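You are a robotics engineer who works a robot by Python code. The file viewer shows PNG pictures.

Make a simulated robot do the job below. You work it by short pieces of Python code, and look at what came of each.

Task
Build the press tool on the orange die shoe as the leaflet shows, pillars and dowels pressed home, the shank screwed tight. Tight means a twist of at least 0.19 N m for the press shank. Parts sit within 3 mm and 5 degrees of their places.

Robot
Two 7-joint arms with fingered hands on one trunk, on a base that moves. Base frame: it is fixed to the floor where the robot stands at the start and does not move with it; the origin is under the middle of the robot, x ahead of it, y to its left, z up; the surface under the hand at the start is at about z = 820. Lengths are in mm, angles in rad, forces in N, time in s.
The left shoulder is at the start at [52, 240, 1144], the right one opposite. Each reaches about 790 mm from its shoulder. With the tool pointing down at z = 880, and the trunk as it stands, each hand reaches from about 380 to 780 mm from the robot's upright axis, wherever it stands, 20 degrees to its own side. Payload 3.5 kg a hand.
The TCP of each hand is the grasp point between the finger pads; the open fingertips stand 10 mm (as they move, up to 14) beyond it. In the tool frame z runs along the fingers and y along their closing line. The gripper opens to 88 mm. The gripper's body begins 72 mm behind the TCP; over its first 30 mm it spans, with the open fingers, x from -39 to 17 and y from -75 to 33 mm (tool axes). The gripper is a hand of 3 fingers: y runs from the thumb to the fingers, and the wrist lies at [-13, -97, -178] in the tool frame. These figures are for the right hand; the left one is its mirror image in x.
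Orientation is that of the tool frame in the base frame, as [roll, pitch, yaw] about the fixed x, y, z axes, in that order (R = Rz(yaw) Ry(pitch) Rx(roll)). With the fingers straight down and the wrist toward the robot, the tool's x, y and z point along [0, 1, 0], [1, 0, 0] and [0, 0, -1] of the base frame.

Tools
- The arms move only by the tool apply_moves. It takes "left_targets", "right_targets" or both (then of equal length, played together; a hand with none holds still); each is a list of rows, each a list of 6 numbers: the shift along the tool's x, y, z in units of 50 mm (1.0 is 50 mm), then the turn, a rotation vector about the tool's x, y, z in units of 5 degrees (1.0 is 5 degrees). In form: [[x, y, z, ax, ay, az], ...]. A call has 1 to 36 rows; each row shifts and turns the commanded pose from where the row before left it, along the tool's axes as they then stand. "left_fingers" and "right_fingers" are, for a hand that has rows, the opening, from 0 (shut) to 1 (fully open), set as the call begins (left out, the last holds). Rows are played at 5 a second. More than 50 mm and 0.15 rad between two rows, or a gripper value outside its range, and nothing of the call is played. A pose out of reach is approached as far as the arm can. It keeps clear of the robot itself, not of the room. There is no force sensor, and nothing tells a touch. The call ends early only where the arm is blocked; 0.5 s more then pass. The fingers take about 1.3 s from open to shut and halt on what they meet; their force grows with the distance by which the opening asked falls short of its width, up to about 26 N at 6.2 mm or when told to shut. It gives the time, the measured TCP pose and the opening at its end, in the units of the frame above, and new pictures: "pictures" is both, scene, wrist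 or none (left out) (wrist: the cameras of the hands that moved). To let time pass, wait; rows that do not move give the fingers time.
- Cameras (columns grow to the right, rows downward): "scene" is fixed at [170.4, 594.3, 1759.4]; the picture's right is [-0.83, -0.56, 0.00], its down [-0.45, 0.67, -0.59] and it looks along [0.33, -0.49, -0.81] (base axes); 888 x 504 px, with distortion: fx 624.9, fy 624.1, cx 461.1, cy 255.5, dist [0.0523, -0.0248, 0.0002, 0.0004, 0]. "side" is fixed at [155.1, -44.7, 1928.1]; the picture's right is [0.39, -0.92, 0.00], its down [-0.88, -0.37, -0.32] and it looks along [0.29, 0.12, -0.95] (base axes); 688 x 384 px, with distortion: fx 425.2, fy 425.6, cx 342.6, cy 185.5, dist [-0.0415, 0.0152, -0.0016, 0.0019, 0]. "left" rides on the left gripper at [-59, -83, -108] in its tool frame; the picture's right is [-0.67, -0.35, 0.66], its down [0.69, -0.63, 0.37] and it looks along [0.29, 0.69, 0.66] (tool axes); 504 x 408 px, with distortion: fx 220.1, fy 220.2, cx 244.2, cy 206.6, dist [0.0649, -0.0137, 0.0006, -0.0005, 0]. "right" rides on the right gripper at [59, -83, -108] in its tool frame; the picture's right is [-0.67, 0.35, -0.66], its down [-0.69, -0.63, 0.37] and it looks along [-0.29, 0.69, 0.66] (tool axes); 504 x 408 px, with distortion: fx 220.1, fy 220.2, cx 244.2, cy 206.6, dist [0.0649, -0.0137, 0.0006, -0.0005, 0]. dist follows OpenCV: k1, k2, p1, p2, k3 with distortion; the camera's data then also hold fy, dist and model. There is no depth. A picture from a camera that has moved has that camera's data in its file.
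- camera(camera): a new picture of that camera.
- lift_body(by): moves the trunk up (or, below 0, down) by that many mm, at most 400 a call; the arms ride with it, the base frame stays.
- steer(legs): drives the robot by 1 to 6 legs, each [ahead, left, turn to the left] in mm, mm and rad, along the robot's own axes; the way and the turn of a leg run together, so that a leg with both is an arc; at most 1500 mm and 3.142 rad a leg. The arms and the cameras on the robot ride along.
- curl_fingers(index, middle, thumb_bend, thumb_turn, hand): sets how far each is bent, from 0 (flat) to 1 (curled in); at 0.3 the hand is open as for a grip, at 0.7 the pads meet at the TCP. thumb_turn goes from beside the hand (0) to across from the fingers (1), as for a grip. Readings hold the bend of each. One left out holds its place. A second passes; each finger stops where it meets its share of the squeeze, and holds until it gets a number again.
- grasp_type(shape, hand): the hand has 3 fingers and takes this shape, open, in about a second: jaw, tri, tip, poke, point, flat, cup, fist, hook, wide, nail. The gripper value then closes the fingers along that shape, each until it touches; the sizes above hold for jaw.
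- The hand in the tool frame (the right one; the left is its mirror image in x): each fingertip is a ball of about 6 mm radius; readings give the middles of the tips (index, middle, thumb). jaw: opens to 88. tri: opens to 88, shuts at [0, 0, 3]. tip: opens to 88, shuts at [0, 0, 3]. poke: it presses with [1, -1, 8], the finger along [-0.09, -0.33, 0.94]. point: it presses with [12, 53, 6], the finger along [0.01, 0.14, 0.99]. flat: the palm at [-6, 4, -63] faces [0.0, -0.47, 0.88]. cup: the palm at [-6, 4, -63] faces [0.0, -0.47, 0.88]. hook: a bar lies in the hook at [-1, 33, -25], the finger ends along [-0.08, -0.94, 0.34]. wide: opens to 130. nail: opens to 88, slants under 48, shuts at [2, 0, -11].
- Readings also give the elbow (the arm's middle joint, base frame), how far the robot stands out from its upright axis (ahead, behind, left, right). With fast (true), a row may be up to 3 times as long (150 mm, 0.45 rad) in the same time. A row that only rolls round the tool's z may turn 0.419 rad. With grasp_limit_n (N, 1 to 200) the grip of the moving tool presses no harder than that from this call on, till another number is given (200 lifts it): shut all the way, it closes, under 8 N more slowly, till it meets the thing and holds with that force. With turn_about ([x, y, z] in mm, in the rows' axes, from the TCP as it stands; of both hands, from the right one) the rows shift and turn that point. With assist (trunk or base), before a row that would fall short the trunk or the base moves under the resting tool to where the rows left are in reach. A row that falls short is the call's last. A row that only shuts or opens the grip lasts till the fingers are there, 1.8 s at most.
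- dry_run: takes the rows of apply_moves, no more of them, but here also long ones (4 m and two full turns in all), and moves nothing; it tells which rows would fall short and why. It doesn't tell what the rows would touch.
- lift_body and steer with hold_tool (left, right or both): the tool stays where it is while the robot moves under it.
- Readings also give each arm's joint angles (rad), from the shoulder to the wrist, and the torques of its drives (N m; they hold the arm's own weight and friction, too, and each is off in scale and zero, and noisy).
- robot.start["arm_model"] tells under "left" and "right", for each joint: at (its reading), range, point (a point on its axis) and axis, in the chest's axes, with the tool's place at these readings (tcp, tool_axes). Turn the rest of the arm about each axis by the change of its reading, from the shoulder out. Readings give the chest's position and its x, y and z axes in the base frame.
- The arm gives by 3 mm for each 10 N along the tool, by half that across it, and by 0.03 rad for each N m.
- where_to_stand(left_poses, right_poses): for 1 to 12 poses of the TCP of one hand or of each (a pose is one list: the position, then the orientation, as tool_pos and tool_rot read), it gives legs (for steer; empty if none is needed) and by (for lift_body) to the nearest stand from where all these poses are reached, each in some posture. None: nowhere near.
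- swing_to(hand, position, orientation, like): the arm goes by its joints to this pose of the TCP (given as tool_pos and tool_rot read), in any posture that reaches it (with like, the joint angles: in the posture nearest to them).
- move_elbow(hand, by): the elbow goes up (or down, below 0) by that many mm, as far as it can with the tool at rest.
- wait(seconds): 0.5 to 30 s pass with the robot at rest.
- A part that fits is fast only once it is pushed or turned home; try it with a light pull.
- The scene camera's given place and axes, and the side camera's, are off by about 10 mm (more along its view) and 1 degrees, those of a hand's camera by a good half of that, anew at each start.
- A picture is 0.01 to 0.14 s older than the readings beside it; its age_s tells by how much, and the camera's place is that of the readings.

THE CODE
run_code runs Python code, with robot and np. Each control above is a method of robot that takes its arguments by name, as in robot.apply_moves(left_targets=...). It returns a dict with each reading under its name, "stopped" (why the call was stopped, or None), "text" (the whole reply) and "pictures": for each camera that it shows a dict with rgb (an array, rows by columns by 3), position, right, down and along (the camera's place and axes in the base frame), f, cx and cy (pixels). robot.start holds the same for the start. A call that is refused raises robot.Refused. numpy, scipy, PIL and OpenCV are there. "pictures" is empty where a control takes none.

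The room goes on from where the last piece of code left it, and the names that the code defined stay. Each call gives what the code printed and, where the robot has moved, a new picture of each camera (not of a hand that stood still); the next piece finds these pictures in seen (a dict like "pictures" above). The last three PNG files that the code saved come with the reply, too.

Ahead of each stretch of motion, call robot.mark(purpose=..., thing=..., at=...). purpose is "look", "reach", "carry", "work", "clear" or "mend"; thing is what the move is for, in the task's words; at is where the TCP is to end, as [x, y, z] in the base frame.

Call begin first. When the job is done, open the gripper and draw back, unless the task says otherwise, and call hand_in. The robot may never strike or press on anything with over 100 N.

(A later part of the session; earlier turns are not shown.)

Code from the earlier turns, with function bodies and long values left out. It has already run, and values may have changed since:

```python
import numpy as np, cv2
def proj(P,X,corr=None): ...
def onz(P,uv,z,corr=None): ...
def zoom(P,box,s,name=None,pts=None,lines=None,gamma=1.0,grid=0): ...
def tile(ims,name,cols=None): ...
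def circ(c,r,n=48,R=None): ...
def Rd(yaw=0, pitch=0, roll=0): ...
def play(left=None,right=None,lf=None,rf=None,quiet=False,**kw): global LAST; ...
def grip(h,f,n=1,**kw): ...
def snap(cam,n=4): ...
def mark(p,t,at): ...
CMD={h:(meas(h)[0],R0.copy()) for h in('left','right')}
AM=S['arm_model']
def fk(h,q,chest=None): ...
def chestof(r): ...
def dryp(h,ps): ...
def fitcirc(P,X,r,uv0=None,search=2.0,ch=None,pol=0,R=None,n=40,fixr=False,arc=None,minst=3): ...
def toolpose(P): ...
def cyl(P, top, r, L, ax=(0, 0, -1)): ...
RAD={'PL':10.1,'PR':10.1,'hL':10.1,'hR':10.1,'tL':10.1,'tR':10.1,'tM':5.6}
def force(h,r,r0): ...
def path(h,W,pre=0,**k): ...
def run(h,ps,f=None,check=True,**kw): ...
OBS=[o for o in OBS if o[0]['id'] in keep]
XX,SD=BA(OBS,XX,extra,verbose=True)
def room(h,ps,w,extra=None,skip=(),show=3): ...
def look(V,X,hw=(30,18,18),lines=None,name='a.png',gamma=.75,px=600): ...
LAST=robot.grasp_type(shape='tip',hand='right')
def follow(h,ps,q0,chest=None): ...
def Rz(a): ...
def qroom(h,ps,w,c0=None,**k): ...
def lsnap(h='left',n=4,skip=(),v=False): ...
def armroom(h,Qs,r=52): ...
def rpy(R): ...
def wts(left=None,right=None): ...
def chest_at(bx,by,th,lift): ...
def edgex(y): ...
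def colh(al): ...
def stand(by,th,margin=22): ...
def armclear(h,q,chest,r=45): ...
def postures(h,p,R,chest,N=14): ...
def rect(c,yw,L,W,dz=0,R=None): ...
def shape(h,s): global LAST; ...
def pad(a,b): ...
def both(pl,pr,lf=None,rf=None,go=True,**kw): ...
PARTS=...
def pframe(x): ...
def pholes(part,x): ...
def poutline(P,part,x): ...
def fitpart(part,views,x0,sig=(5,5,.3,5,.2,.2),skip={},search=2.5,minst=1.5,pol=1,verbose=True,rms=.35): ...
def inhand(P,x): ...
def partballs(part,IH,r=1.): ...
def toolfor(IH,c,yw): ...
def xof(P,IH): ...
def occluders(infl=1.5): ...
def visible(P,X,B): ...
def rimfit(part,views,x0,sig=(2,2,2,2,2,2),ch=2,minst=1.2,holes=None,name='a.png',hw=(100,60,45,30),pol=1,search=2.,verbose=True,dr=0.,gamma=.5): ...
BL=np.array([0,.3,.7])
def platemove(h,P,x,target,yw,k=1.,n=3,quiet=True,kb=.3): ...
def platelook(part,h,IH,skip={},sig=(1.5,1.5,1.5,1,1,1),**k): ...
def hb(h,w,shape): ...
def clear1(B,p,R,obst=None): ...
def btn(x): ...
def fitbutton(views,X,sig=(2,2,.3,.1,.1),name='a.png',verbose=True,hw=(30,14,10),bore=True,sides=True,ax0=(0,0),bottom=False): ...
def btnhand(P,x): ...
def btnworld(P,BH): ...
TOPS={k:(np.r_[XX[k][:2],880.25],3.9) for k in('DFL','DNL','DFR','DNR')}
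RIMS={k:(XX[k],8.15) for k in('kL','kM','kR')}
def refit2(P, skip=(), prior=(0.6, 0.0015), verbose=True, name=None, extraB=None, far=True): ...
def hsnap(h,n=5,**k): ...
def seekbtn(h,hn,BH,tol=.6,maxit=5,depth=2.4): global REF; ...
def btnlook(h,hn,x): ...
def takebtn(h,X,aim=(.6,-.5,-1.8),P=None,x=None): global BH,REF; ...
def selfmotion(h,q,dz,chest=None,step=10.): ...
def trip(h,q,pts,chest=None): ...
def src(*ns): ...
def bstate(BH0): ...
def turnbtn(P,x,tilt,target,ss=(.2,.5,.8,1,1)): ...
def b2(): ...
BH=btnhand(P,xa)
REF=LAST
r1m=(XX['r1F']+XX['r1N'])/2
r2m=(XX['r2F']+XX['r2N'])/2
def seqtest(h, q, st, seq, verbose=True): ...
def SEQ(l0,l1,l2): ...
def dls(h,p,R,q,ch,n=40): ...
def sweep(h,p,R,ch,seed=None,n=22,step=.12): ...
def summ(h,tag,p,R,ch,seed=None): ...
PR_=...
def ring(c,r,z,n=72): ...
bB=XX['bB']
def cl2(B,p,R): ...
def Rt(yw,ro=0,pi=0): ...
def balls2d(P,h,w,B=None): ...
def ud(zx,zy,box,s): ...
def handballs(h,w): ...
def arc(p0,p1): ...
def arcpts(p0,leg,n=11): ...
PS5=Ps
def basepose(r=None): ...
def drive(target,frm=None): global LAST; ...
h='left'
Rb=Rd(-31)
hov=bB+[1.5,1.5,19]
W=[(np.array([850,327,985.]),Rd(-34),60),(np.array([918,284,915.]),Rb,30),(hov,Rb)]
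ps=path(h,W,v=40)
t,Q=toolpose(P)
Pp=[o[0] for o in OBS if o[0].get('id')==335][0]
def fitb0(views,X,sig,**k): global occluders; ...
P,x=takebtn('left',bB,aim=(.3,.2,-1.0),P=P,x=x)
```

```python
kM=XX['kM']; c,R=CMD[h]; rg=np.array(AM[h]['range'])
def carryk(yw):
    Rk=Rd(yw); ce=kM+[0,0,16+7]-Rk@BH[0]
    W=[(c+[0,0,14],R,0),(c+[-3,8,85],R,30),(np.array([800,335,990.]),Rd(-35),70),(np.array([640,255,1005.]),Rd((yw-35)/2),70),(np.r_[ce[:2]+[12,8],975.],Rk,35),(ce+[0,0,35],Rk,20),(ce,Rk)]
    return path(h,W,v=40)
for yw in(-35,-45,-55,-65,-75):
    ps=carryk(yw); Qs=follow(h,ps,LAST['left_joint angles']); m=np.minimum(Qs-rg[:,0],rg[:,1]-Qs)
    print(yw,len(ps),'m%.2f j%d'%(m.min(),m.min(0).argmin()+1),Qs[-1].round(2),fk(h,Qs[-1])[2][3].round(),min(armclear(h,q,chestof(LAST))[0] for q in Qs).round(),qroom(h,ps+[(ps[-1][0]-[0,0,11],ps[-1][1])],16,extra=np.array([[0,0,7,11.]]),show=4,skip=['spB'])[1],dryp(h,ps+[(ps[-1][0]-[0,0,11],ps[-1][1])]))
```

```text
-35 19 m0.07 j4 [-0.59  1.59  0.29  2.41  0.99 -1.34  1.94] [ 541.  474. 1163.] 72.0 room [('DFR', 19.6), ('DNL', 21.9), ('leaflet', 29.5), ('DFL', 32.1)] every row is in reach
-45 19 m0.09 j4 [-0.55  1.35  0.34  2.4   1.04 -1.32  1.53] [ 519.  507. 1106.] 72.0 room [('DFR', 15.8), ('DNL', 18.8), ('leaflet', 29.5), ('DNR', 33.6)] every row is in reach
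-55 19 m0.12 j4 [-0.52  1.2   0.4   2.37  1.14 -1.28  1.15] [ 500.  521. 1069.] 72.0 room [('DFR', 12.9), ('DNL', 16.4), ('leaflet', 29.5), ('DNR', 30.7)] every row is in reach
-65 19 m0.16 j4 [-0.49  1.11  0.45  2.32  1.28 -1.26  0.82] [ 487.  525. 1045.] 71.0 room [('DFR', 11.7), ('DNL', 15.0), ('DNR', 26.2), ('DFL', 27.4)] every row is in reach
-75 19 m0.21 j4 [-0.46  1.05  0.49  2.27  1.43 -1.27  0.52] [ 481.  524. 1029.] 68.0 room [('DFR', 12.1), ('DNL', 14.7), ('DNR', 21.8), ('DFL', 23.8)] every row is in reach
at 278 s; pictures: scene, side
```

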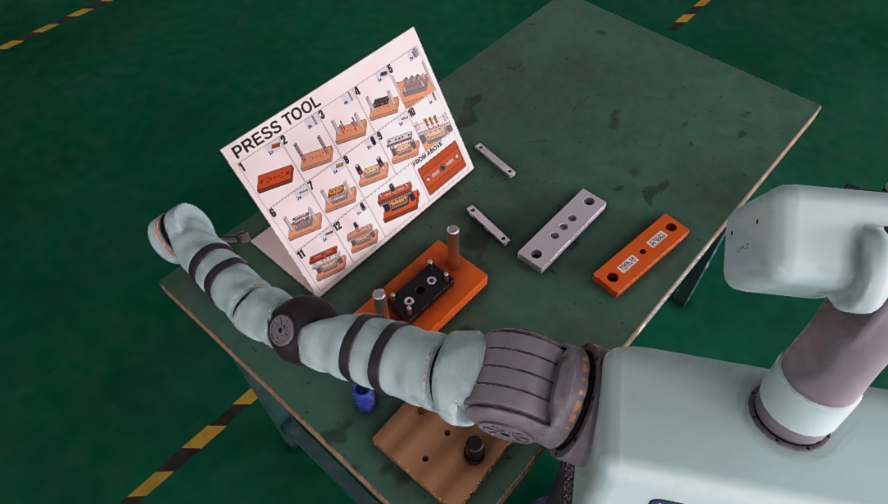

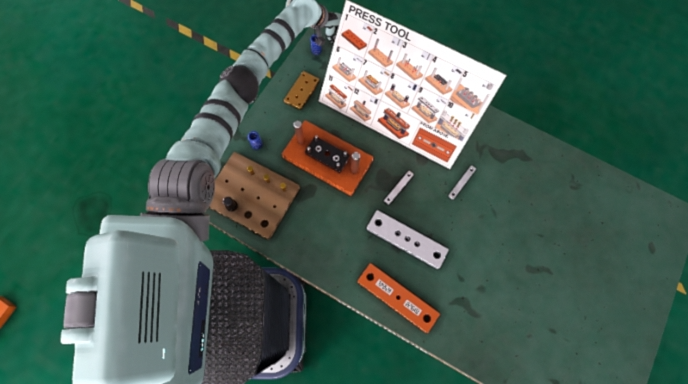

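```python
ps=carryk(-60); room(h,ps,14,extra=np.array([[0,0,7,11.]]),show=5)
mark('carry','die button',kM+[0,0,11])
r=run(h,ps)
P=hsnap(h,5,skip=['kM']); X0,a0=btnworld(P,BH); x=fitbutton([P],X0,sig=(1,1,.15,3,3),bottom=False,ax0=a0,hw=(70,),name=None); c_,ax=btn(x); print('bottom',(c_-16*ax-kM).round(2),'rigid',(X0-[0,0,16]-kM).round(2))
look([P],kM+[0,0,7],hw=(75,),lines=lambda P:[proj(P,circ(XX[k],8.15)) for k in('kL','kM','kR')]+cyl(P,c_,8,16,-ax)+[proj(P,circ(X,r)) for X,r in TOPS.values()],gamma=.5,px=1300)
```

```text
room [('spB', 10.9), ('DFR', 19.0), ('DNL', 21.0), ('leaflet', 29.5), ('DNR', 31.0)]
left t 282.9 pos [553.  144.5 883. ] meas-cmd [ 1.4 -2.6  1.3] rot err deg [-0.44  0.34  0.02] w 11.4 tips [[-0.7, 12.1, 3.4], [6.6, -2.7, -47.3], [0.1, -12.0, 3.1]]
   q [-0.475, 1.093, 0.452, 2.358, 1.237, -1.328, 0.958] tau [0.9, 6.71, 5.14, 1.54, -0.09, 0.36, -0.01] elb [487.1, 522.3, 1038.2] chest [37.5, 278.4, 1146.4]
refit2 left [ 1.48 -0.04 -0.67] [-0.06 -0.05 -0.1 ] ['hL', 'r1F', 'r1N'] [('DFL', 0.42), ('DNL', 0.18), ('DFR', 0.34), ('DNR', 0.16), ('PR', 0.44)]
button [550.9  144.75 883.8   -1.04   0.59] [('left', 15), ('left', 10), ('left', 7)]
bottom [-0.67 -2.55  7.7 ] rigid [-0.79 -2.05  7.7 ]
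at 283 s; pictures: scene, left, side, a.png
```

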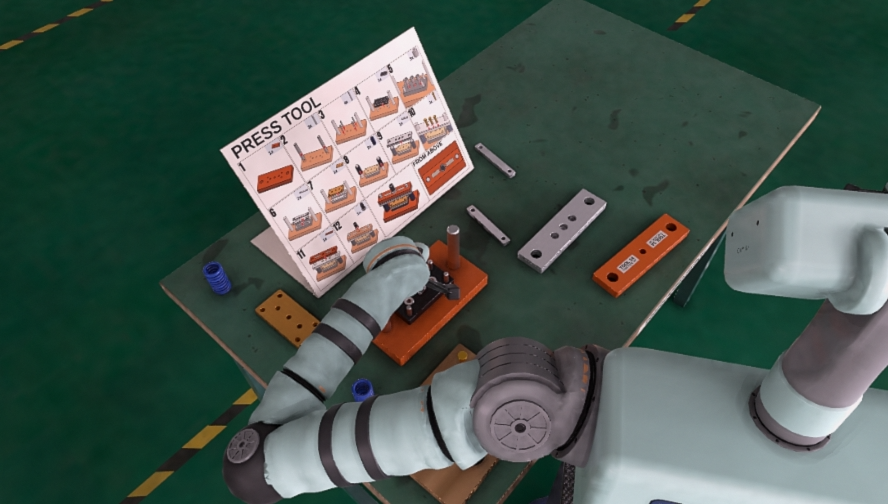

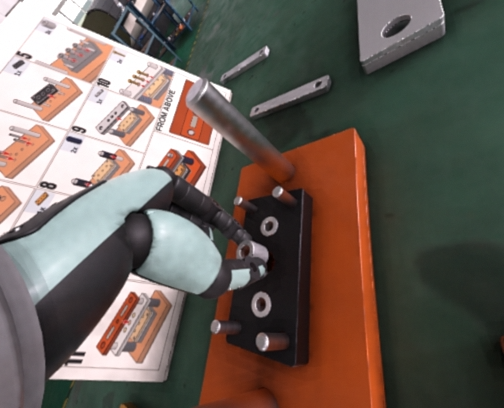

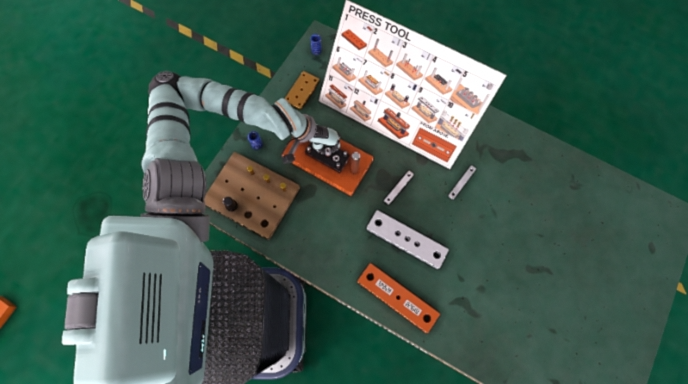

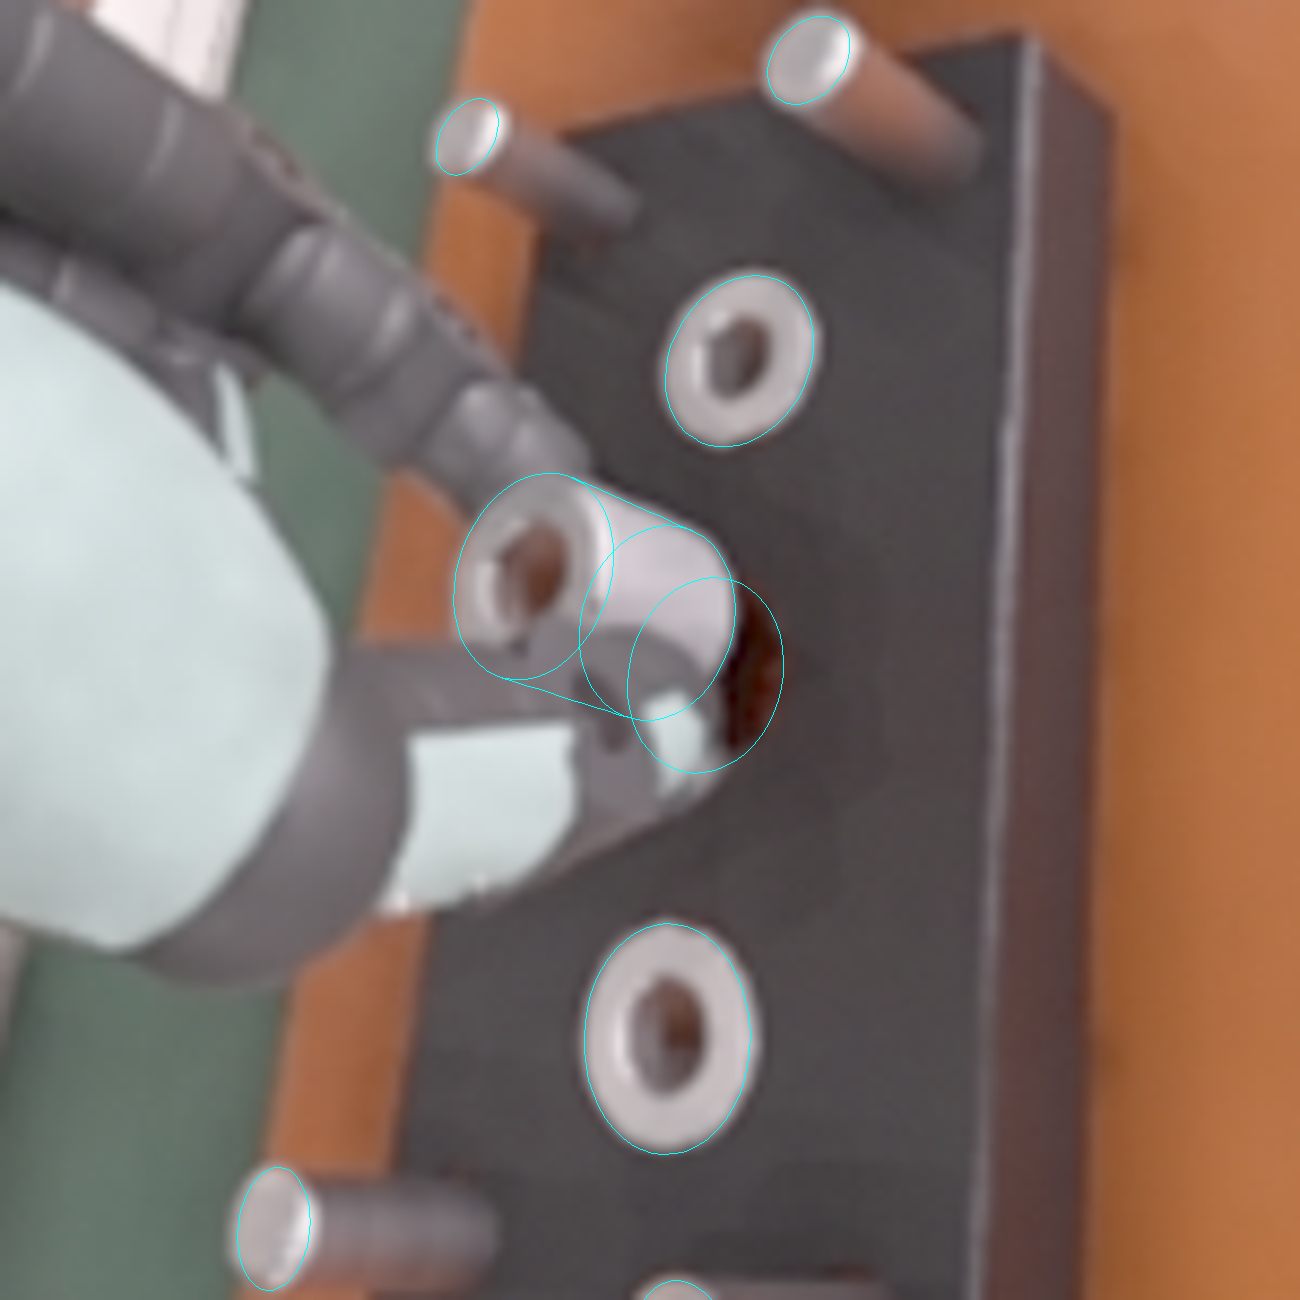

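```python
def nb(P,z=860.2,v=True):
    o=[]
    for k in('kL','kR'):
        F=fitcirc(P,np.r_[XX[k][:2],z],8.,pol=-1,ch=BL,minst=8); X=onz(P,F['uv'],z); o.append(X-np.r_[XX[k][:2],z])
        if v: print(k,o[-1].round(2),round(F['r'],2),round(F['rms'],2))
    return np.mean(o,0)
d0=nb(P); print(d0)
def bM(n=5,bottom=True):
    P=hsnap(h,n,skip=['kM'],verbose=False); d=nb(P,v=False); X0,a0=btnworld(P,BH); x=fitbutton([P],X0,sig=(1,1,.15,4,4),bottom=bottom,ax0=a0,name='a.png',hw=(40,),verbose=False); c_,ax=btn(x); off=c_-16*ax-kM-d
    print('F',force(h,LAST,REF),'bottom',off.round(2),'rigid',(X0-[0,0,16]-kM-d).round(2),'lean',x[3:].round(1),'d',d.round(2),LAST[h+'_fingertips']); return P,x,off
REF=LAST; P,x,off=bM()
c,R=CMD[h]; d=-off*[.9,.9,1]+[0,0,1.8]
play(left=[(c+d*np.array([min(1,s*1.6),min(1,s*1.6),s]),R) for s in(.4,.8,1,1)],quiet=True); P,x,off=bM()
```

```text
kL [-0.33 -0.1   0.  ] 8.12 0.22
kR [-0.04 -0.19  0.  ] 8.15 0.2
[-0.18787647 -0.14700805  0.        ]
F [0. 0. 0.] bottom [-0.7  -2.26  7.71] rigid [-0.58 -1.91  7.68] lean [ 0.4 -0.5] d [-0.19 -0.13  0.  ] [[-0.7, 12.1, 3.4], [6.6, -2.7, -47.3], [0.1, -12.0, 3.1]]
F [ 0.2  0.  -0.2] bottom [0.28 0.4  1.43] rigid [0.37 0.8  1.4 ] lean [0.2 0.1] d [-0.18 -0.21  0.  ] [[-0.7, 12.1, 3.4], [6.6, -2.7, -47.3], [0.1, -12.0, 3.1]]
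at 284 s; pictures: scene, left, side, a.png
```

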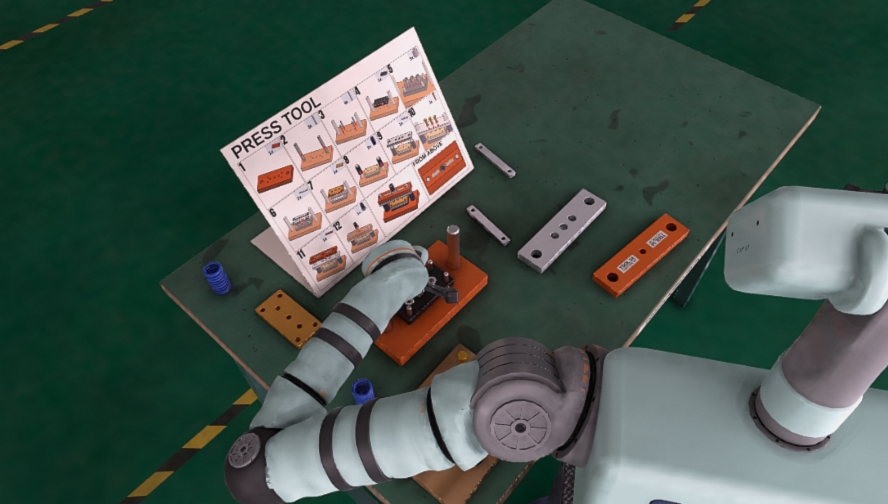

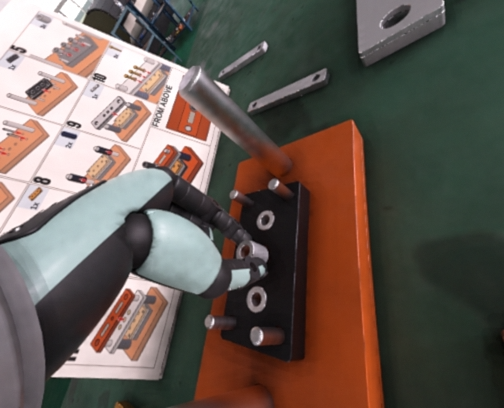

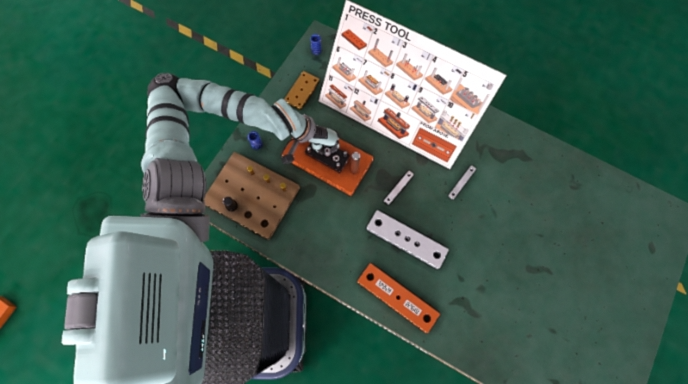

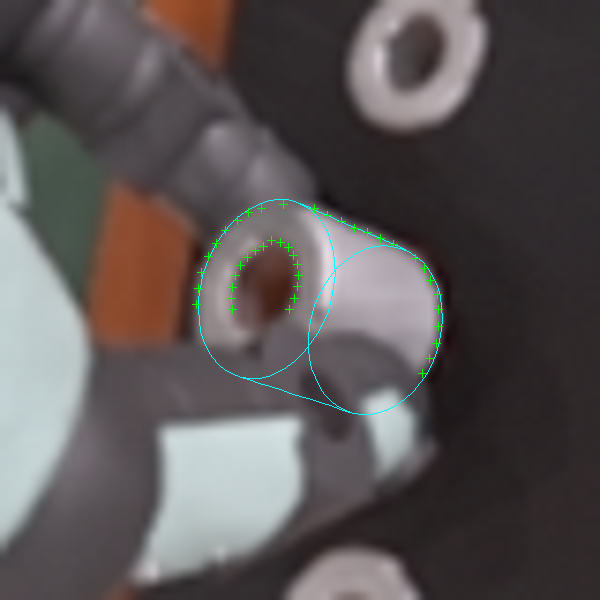

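```python
c,R=CMD[h]; d=np.array([-.28,-.45,-3.2])
play(left=[(c+d*[1,1,.25],R),(c+d*[1,1,.7],R),(c+d,R),(c+d,R)],quiet=True); P,x,off=bM(bottom=False)
```

```text
F [0.3 1.5 2. ] bottom [ 0.6  -1.19 -0.98] rigid [-0.34 -0.48 -1.01] lean [-0.1  5. ] d [-0.23 -0.19  0.  ] [[-0.7, 11.8, 3.2], [6.6, -2.7, -47.3], [0.1, -12.0, 3.1]]
at 285 s; pictures: scene, side, a.png
```

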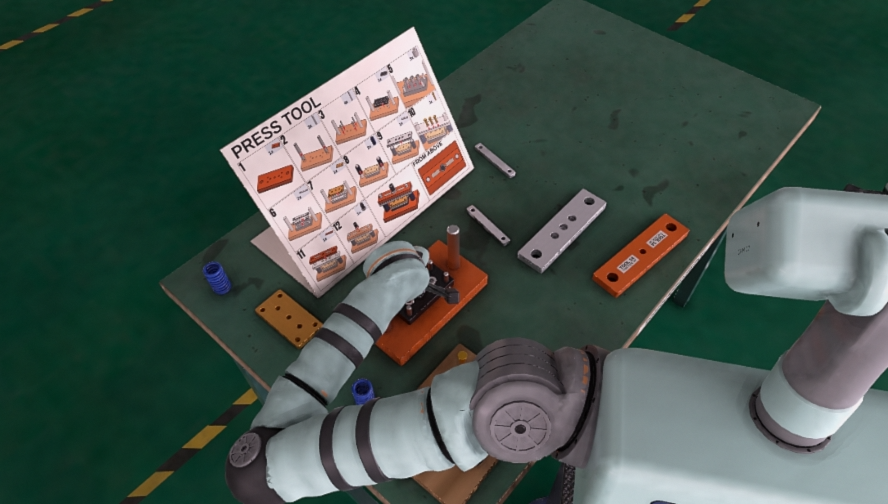

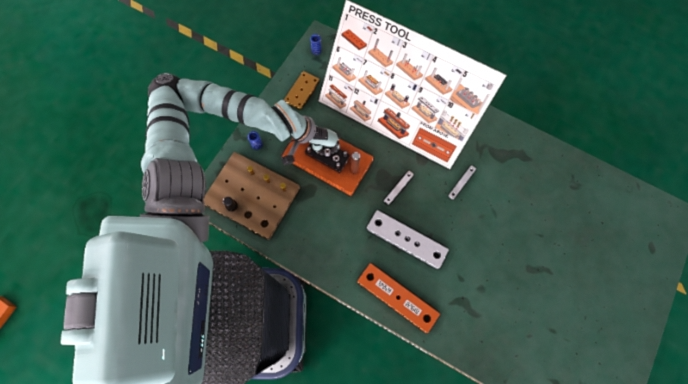

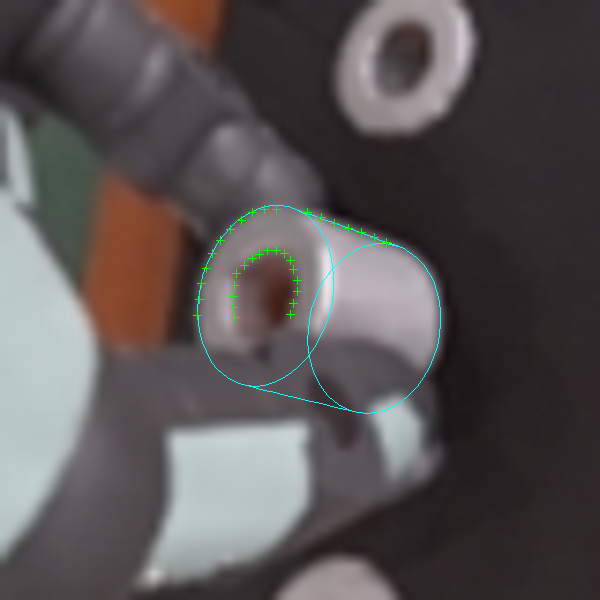

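```python
c,R=CMD[h]
play(left=[(c+[0,.3,.9],R),(c+[0.1,.85,.9],R),(c+[0.1,.85,.6],R)],quiet=True); P,x,off=bM(bottom=False)
```

```text
F [ 1.1 -1.4 -0.5] bottom [ 0.06 -0.42 -1.67] rigid [-0.87  0.37 -1.71] lean [-3.8  4.3] d [-0.19 -0.04  0.  ] [[-0.3, 11.7, 3.2], [6.6, -2.7, -47.3], [-0.3, -12.2, 2.6]]
at 286 s; pictures: scene, side, a.png
```

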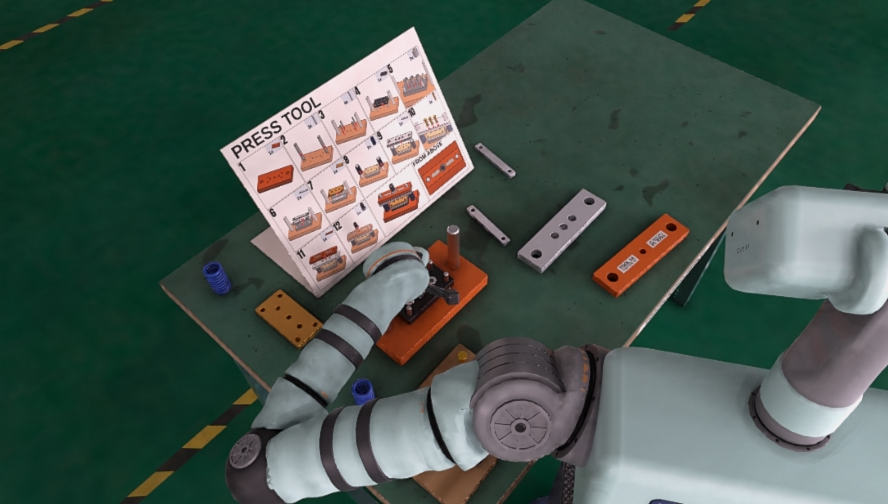

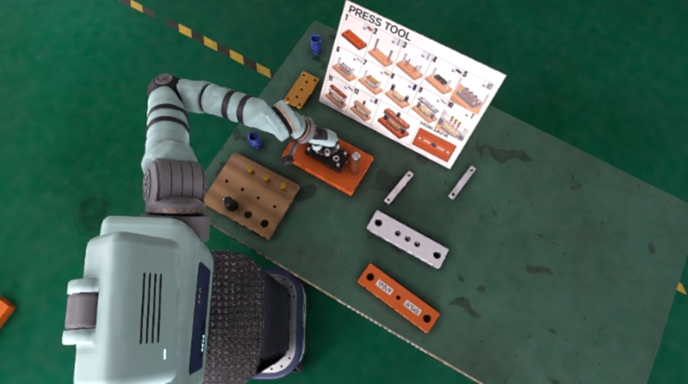

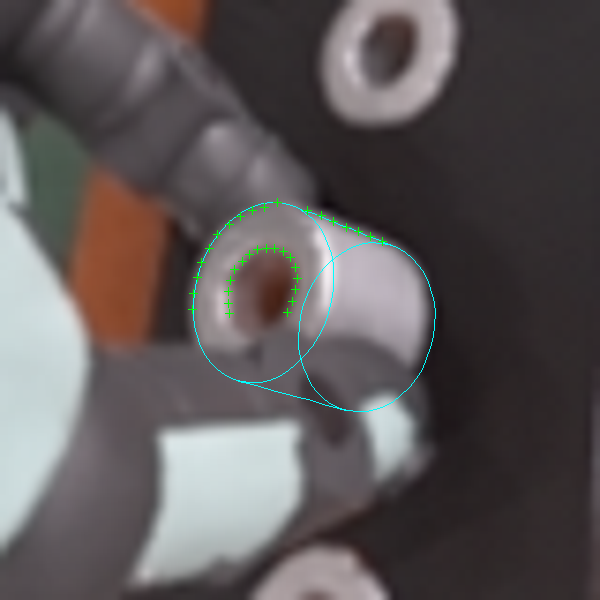

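```python
c,R=CMD[h]
play(left=[(c+[.3,-.2,-1.2],R),(c+[0.4,-.3,-2.4],R),(c+[0.4,-.3,-2.4],R)],quiet=True); P,x,off=bM(bottom=False)
if off[2]<-2.8:
    grip(h,.25,3); P=hsnap(h,4,skip=['kM'],verbose=False)
    look([P],kM+[0,0,4],hw=(50,),lines=lambda P:[proj(P,circ(XX[k],8.15)) for k in('kL','kM','kR')],gamma=.5,px=800,name='b.png')
```

```text
F [ 0.2 -0.3  0.8] bottom [-0.07 -0.4  -3.62] rigid [ 0.29  0.82 -3.69] lean [5.  6.4] d [-0.2  -0.08  0.  ] [[-0.3, 11.7, 3.2], [6.6, -2.7, -47.3], [-0.3, -12.2, 2.6]]
left t 288.2 pos [553.2 148.3 871.1] meas-cmd [ 0.7 -1.   0.3] rot err deg [-0.44  0.34  0.02] w 22.7 tips [[-0.2, 16.1, 2.6], [6.6, -3.8, -42.0], [-0.1, -15.8, 2.2]]
   q [-0.478, 1.068, 0.426, 2.344, 1.203, -1.302, 0.93] tau [1.1, 6.95, 4.7, 1.56, -0.16, 0.35, -0.01] elb [482.5, 528.2, 1033.3] chest [38.2, 278.4, 1146.1]
at 288 s; pictures: scene, left, side, a.png, b.png
```

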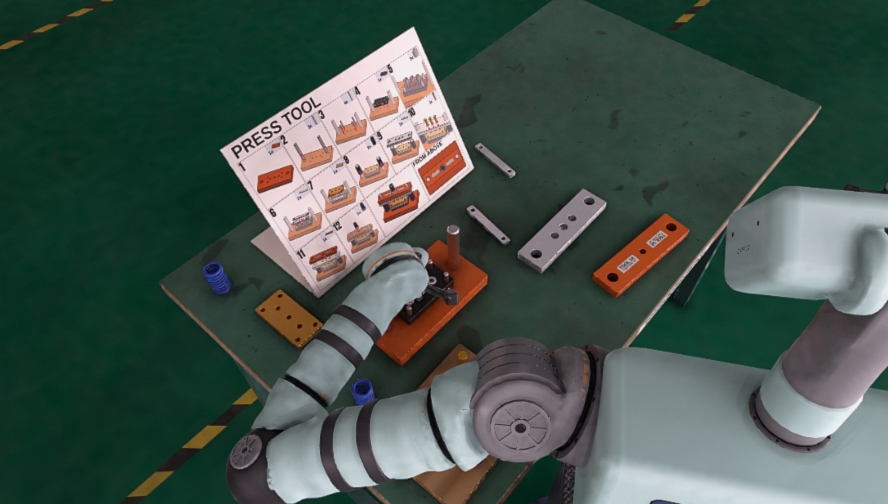

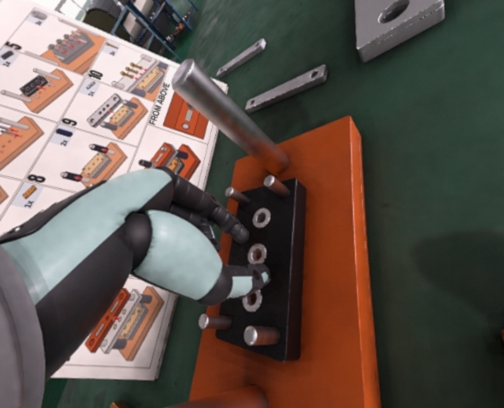

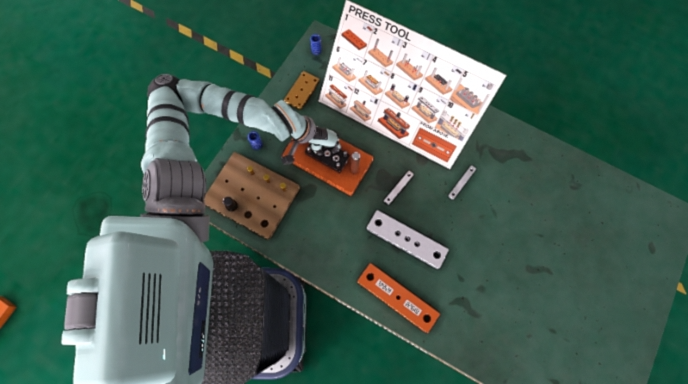

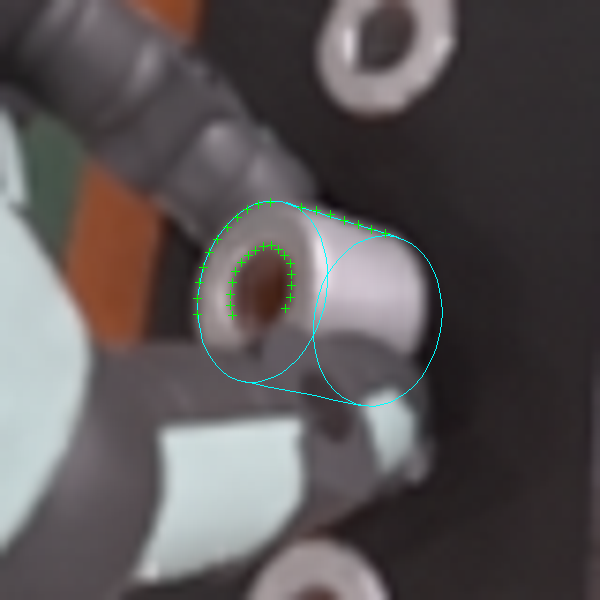

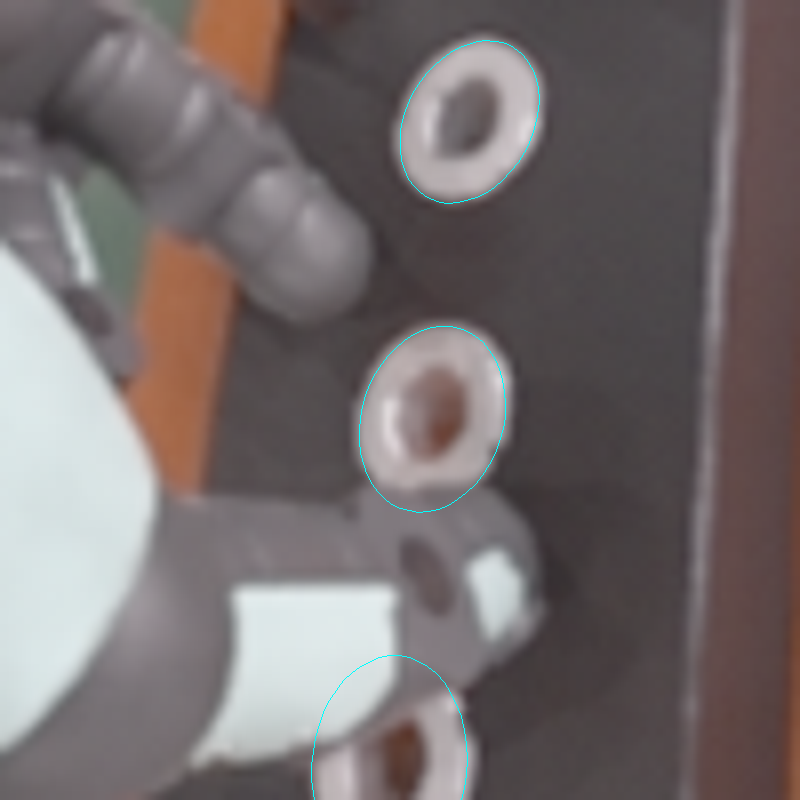

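```python
RIMS.pop('kM',None); RAD.pop('kM',None)
HS=(6,70,0); chH=chest_at(*HS,0)
for a,p,R in PR_[:4]:
    s,q=summ('right',a,p,R,chH,[1.02,1.21,-1.2,2.14,1.0,-1.47,1.92]); print('   ',s,None if q is None else q.round(2))
qR=np.array(LAST['right_joint angles']); ph=r1m+[0,0,120]
o=sweep('right',ph,Rd(72.4),chH,[1.42,.78,-1.52,1.41,2.04,-.72,-.37])
for a in o[::3]: print(a[0].round(2),round(a[1],2),round(a[3]),a[4].round())
c,R=CMD['left']; pl=path('left',[(c+[0,0,45],R,15),(np.array([545,152,985.]),R,25),(np.array([560,120,1020.]),Rd(-75))],v=40); room('left',pl,22); print(follow('left',pl,LAST['left_joint angles'])[-1].round(2),dryp('left',pl))
leg=arc(basepose(),HS)
for b in arcpts(basepose(),leg):
    dR=Rz(b[2]-basepose()[2]); pw=np.r_[b[:2],0]+dR@(pl[-1][0]-np.r_[basepose()[:2],0])
    print(b.round(),'margin %.0f'%((edgex(b[1])-b[0])*.991-colh(b[2]+7.7)),pw.round())
```

```text
r1: m0.74 j5 q4=1.48 q7=-0.5 ez-237..36 [ 1.33  0.95 -1.44  1.48  2.12 -0.78 -0.51]
    r2: m0.64 j4 q4=0.68 q7=-0.9 ez-137..-55 [ 1.13  0.75 -0.74  0.68  2.21 -1.52 -0.92]
    railN: m0.66 j2 q4=1.39 q7=2.2 ez-207..116 [ 1.58  0.26 -1.46  1.39  1.33 -1.72  2.24]
    railF: m0.64 j2 q4=1.23 q7=2.1 ez-188..95 [ 1.59  0.24 -1.45  1.23  1.3  -1.59  2.08]
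[ 0.9   0.27  0.05  1.57  1.79 -2.39  0.18] 0.48 218 [ 303. -209.  955.]
[ 0.91  0.44 -0.13  1.57  1.82 -2.13  0.12] 0.73 218 [ 305. -252.  971.]
[ 0.94  0.6  -0.32  1.57  1.86 -1.89  0.06] 0.94 218 [ 307. -290.  998.]
[ 1.01  0.76 -0.52  1.58  1.92 -1.66 -0.01] 0.93 218 [ 310. -320. 1032.]
[ 1.11  0.89 -0.74  1.59  1.98 -1.44 -0.08] 0.88 218 [ 312. -340. 1070.]
[ 1.24  0.99 -0.97  1.59  2.06 -1.25 -0.16] 0.8 218 [ 315. -350. 1109.]
[ 1.39  1.05 -1.21  1.6   2.15 -1.08 -0.25] 0.71 218 [ 317. -353. 1147.]
[ 1.55  1.08 -1.44  1.6   2.26 -0.93 -0.36] 0.6 218 [ 320. -348. 1181.]
[ 1.7   1.08 -1.68  1.6   2.4  -0.8  -0.49] 0.46 218 [ 322. -339. 1212.]
[ 1.84  1.06 -1.89  1.6   2.57 -0.7  -0.65] 0.29 218 [ 324. -326. 1239.]
[ 1.96  1.02 -2.07  1.59  2.78 -0.63 -0.83] 0.08 218 [ 326. -310. 1262.]
[ 2.05  0.97 -2.23  1.59  3.01 -0.58 -1.02] -0.15 218 [ 328. -293. 1281.]
[ 2.13  0.91 -2.36  1.59  3.26 -0.57 -1.22] -0.4 218 [ 329. -275. 1296.]
[ 2.19  0.84 -2.49  1.58  3.52 -0.58 -1.41] -0.66 218 [ 331. -255. 1310.]
[ 2.25  0.76 -2.61  1.58  3.79 -0.62 -1.59] -0.93 218 [ 332. -231. 1321.]
room [('DNL', 13.5), ('DFR', 14.2), ('DFL', 27.7)]
[-0.47  1.39  0.84  2.23  1.87 -1.44  0.73] every row is in reach
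[ 34. 289. -68.] margin 21 [ 560.  120. 1020.]
[ 20. 271. -61.] margin 28 [ 562.  165. 1020.]
[  8. 251. -54.] margin 34 [ 558.  210. 1020.]
[ -2. 229. -48.] margin 39 [ 550.  254. 1020.]
[ -9. 207. -41.] margin 42 [ 536.  297. 1020.]
[-13. 184. -34.] margin 45 [ 517.  338. 1020.]
[-15. 160. -27.] margin 47 [ 493.  376. 1020.]
[-14. 137. -20.] margin 47 [ 465.  412. 1020.]
[-10. 114. -14.] margin 46 [ 433.  443. 1020.]
[-3. 92. -7.] margin 41 [ 398.  471. 1020.]
[ 6. 70.  0.] margin 22 [ 359.  494. 1020.]
at 288 s; pictures: scene, side
```

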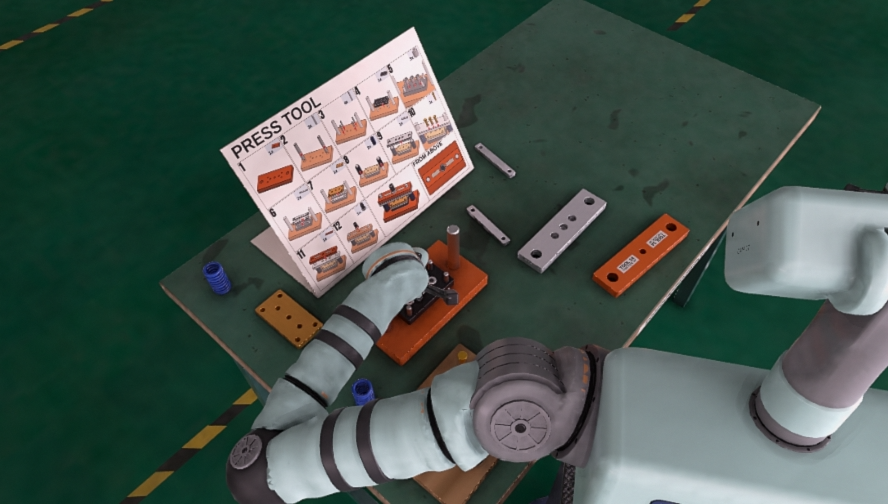

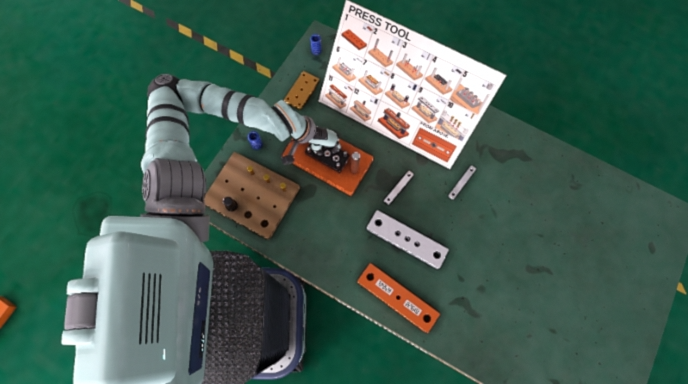

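```python
HS=(4,45,0); b0=basepose(); dR=Rz(b0[2]-HS[2]); pe=np.r_[b0[:2],0]+dR@(np.array([432,330,968.])-np.r_[HS[:2],0]); Re=dR@Rd(-35); print(pe)
c,R=CMD['left']; pl=path('left',[(c+[0,0,50],R,20),(np.array([535,135,975.]),Rd(-68),40),(np.array([480,60,985.]),Rd(-88),40),(pe,Re)],v=42); room('left',pl,22,show=5); Ql=follow('left',pl,LAST['left_joint angles']); print(Ql[-1].round(2)); armroom('left',Ql)
ok=True
for b in arcpts(b0,arc(b0,HS)):
    dR=Rz(b[2]-b0[2]); pw=np.r_[b[:2],0]+dR@(pe-np.r_[b0[:2],0]); cl=clear1(hb('left',22,'tip'),pw,dR@Re); mg=(edgex(b[1])-b[0])*.991-colh(b[2]+7.7)
    print(b.round(),'margin %.0f'%mg,pw.round(),cl, round(armclear('left',Ql[-1],chest_at(*b,0))[0])); ok&=cl[0]>20
if ok:
    mark('clear','die button',pe); r=run('left',pl)
    if r and not r['stopped']:
        mark('reach','guide rail',r1m+[0,0,3]); r=drive(HS)
```

```text
[458.737571    -1.37096095 968.        ]
room [('DNL', 13.6), ('DFR', 14.4), ('DFL', 27.8), ('pilR', 30.6), ('DNR', 31.3)]
[ 0.51  1.53 -0.32  2.19  1.75 -1.13  0.51]
forearm room [('pilL', 66), ('spA', 118), ('DNL', 133)] elbow end [ 576.  365. 1138.]
[ 34. 289. -68.] margin 21 [459.  -1. 968.] (np.float64(74.31057381201295), 'pilR') 150
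[ 18. 268. -61.] margin 29 [474.  31. 968.] (np.float64(50.91185213097247), 'pilR') 154
[  5. 246. -54.] margin 36 [486.  64. 968.] (np.float64(42.795868077115486), 'pilR') 158
[ -6. 222. -48.] margin 41 [493.  98. 968.] (np.float64(35.47352843048777), 'pilR') 162
[-13. 197. -41.] margin 46 [497. 133. 968.] (np.float64(51.468719218181604), 'pilR') 165
[-18. 172. -34.] margin 48 [496. 169. 968.] (np.float64(71.74489444158756), 'pilL') 170
[-20. 146. -27.] margin 49 [491. 203. 968.] (np.float64(63.491709990894705), 'pilL') 182
[-18. 120. -20.] margin 49 [482. 238. 968.] (np.float64(58.384243127159394), 'pilL') 200
[-14.  94. -14.] margin 47 [469. 270. 968.] (np.float64(70.78409871144095), 'pilL') 221
[-6. 69. -7.] margin 42 [452. 301. 968.] (np.float64(84.0348540871589), 'pu3') 226
[ 4. 45.  0.] margin 21 [432. 330. 968.] (np.float64(84.98012698822043), 'pu3') 226
left t 290.7 pos [456.7  -5.2 968.2] meas-cmd [-2.  -3.8  0.2] rot err deg [ 0.09  0.22 -0.28] w 19.7 tips [[0.4, 17.0, 4.5], [6.9, -3.1, -38.8], [0.5, -17.0, 2.9]]
   q [0.485, 1.489, -0.284, 2.194, 1.747, -1.18, 0.524] tau [7.1, 8.99, 5.89, 0.12, 0.01, 0.43, 0.0] elb [573.7, 363.9, 1126.7] chest [38.0, 277.6, 1149.1]
leg [ 118.229 -232.897    1.188]
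None t 294.2 base [ 8.5 45.4  1.7]
left t 294.2 pos [434.4 344.1 969.6] meas-cmd [ 2.9 -3.3  0.2] rot err deg [-0.17  0.16 -0.28] w 19.7 tips [[0.4, 17.0, 4.5], [6.9, -3.1, -38.8], [0.5, -17.0, 2.9]]
   q [0.485, 1.487, -0.284, 2.192, 1.745, -1.178, 0.522] tau [7.82, 8.05, 5.58, -0.23, 0.12, 0.3, 0.0] elb [131.2, 580.9, 1127.4] chest [21.1, 48.9, 1150.6]
right t 294.2 pos [ 464.6 -160.7 1043.2] meas-cmd [-1.5 -0.9  3.7] rot err deg [-0.1   0.07  0.3 ] w 22.3 tips [[1.0, 16.8, 2.9], [-7.0, -4.1, -40.6], [0.0, -16.4, 1.7]]
   q [2.133, 1.37, -1.826, 2.314, -2.382, 1.602, -1.813] tau [9.1, -0.79, 5.12, -1.32, -0.37, -0.2, 0.03] elb [257.7, -392.0, 1306.3] chest [21.1, 48.9, 1150.6]
at 294 s; pictures: scene, right, left, side
```

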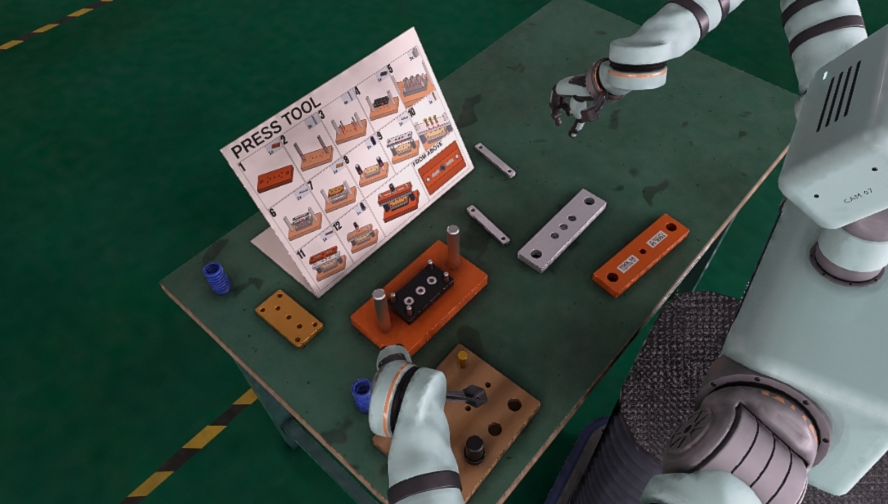

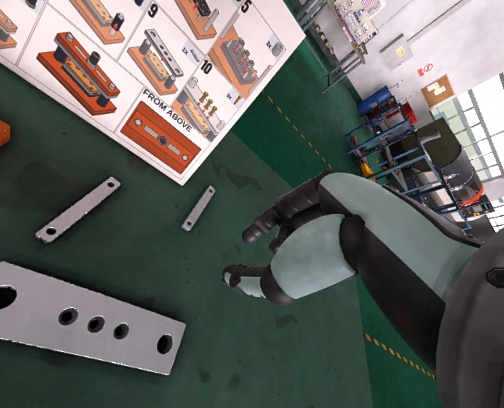

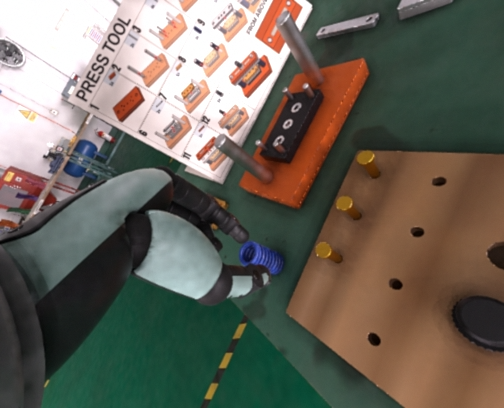

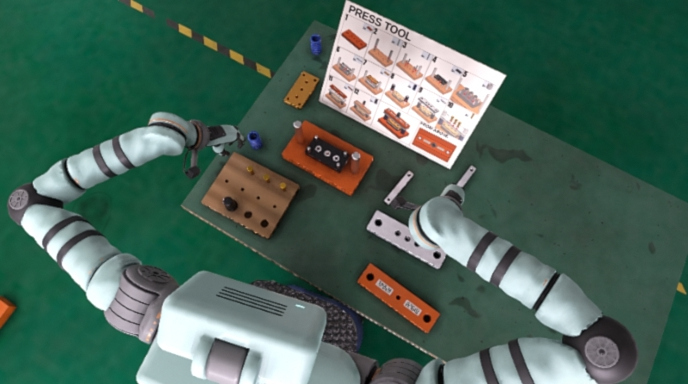

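```python
P=lsnap('right',8,v=True); Pl=hsnap('left',8); Ps=snap('scene',8)
PARTS['r']={'holes':{'rL':(0,45,4.1),'rR':(0,-45,4.1)},'L':110,'W':18,'T':7}
def az(a,b): d=XX[a]-XX[b]; return np.degrees(np.arctan2(d[1],d[0]))
x1=np.r_[r1m,az('r1F','r1N')-90,0,0]; x2=np.r_[r2m,az('r2F','r2N')-90,0,0]; print(x1,x2)
ims=[]
for xx_,w in((x1,55),(x2,35)):
    u=proj(P,xx_[:3]).round(); ims.append(zoom(P,(u[0]-w,u[1]-w,u[0]+w,u[1]+w),450/w,lines=poutline(P,'r',xx_),gamma=.7))
tile(ims,'a.png')
zoom(Pp,(270,80,420,200),8,name='b.png',gamma=1.3)
```

```text
right 347 ['hR', 'r1F', 'r1N', 'r2F', 'r2N', 'h1', 'h2', 'h3']
refit right 347 8 [-0.29 -0.02 -0.26] [-0.   -0.05  0.  ] rms px 0.13
refit2 left [ 1.53 -0.5   0.03] [ 0.04 -0.01 -0.02] ['r1N', 'y3'] [('DFL', 0.43), ('DNL', 0.59), ('DFR', 0.45), ('DNR', 0.47), ('PL', 0.45), ('PR', 0.62)]
[ 546.90446732  -64.14740929  827.46979907 -107.57142727    0.            0.        ] [ 627.44338359 -219.80160112  827.47001659 -106.49482505    0.            0.        ]
at 294 s; pictures: a.png, b.png
```

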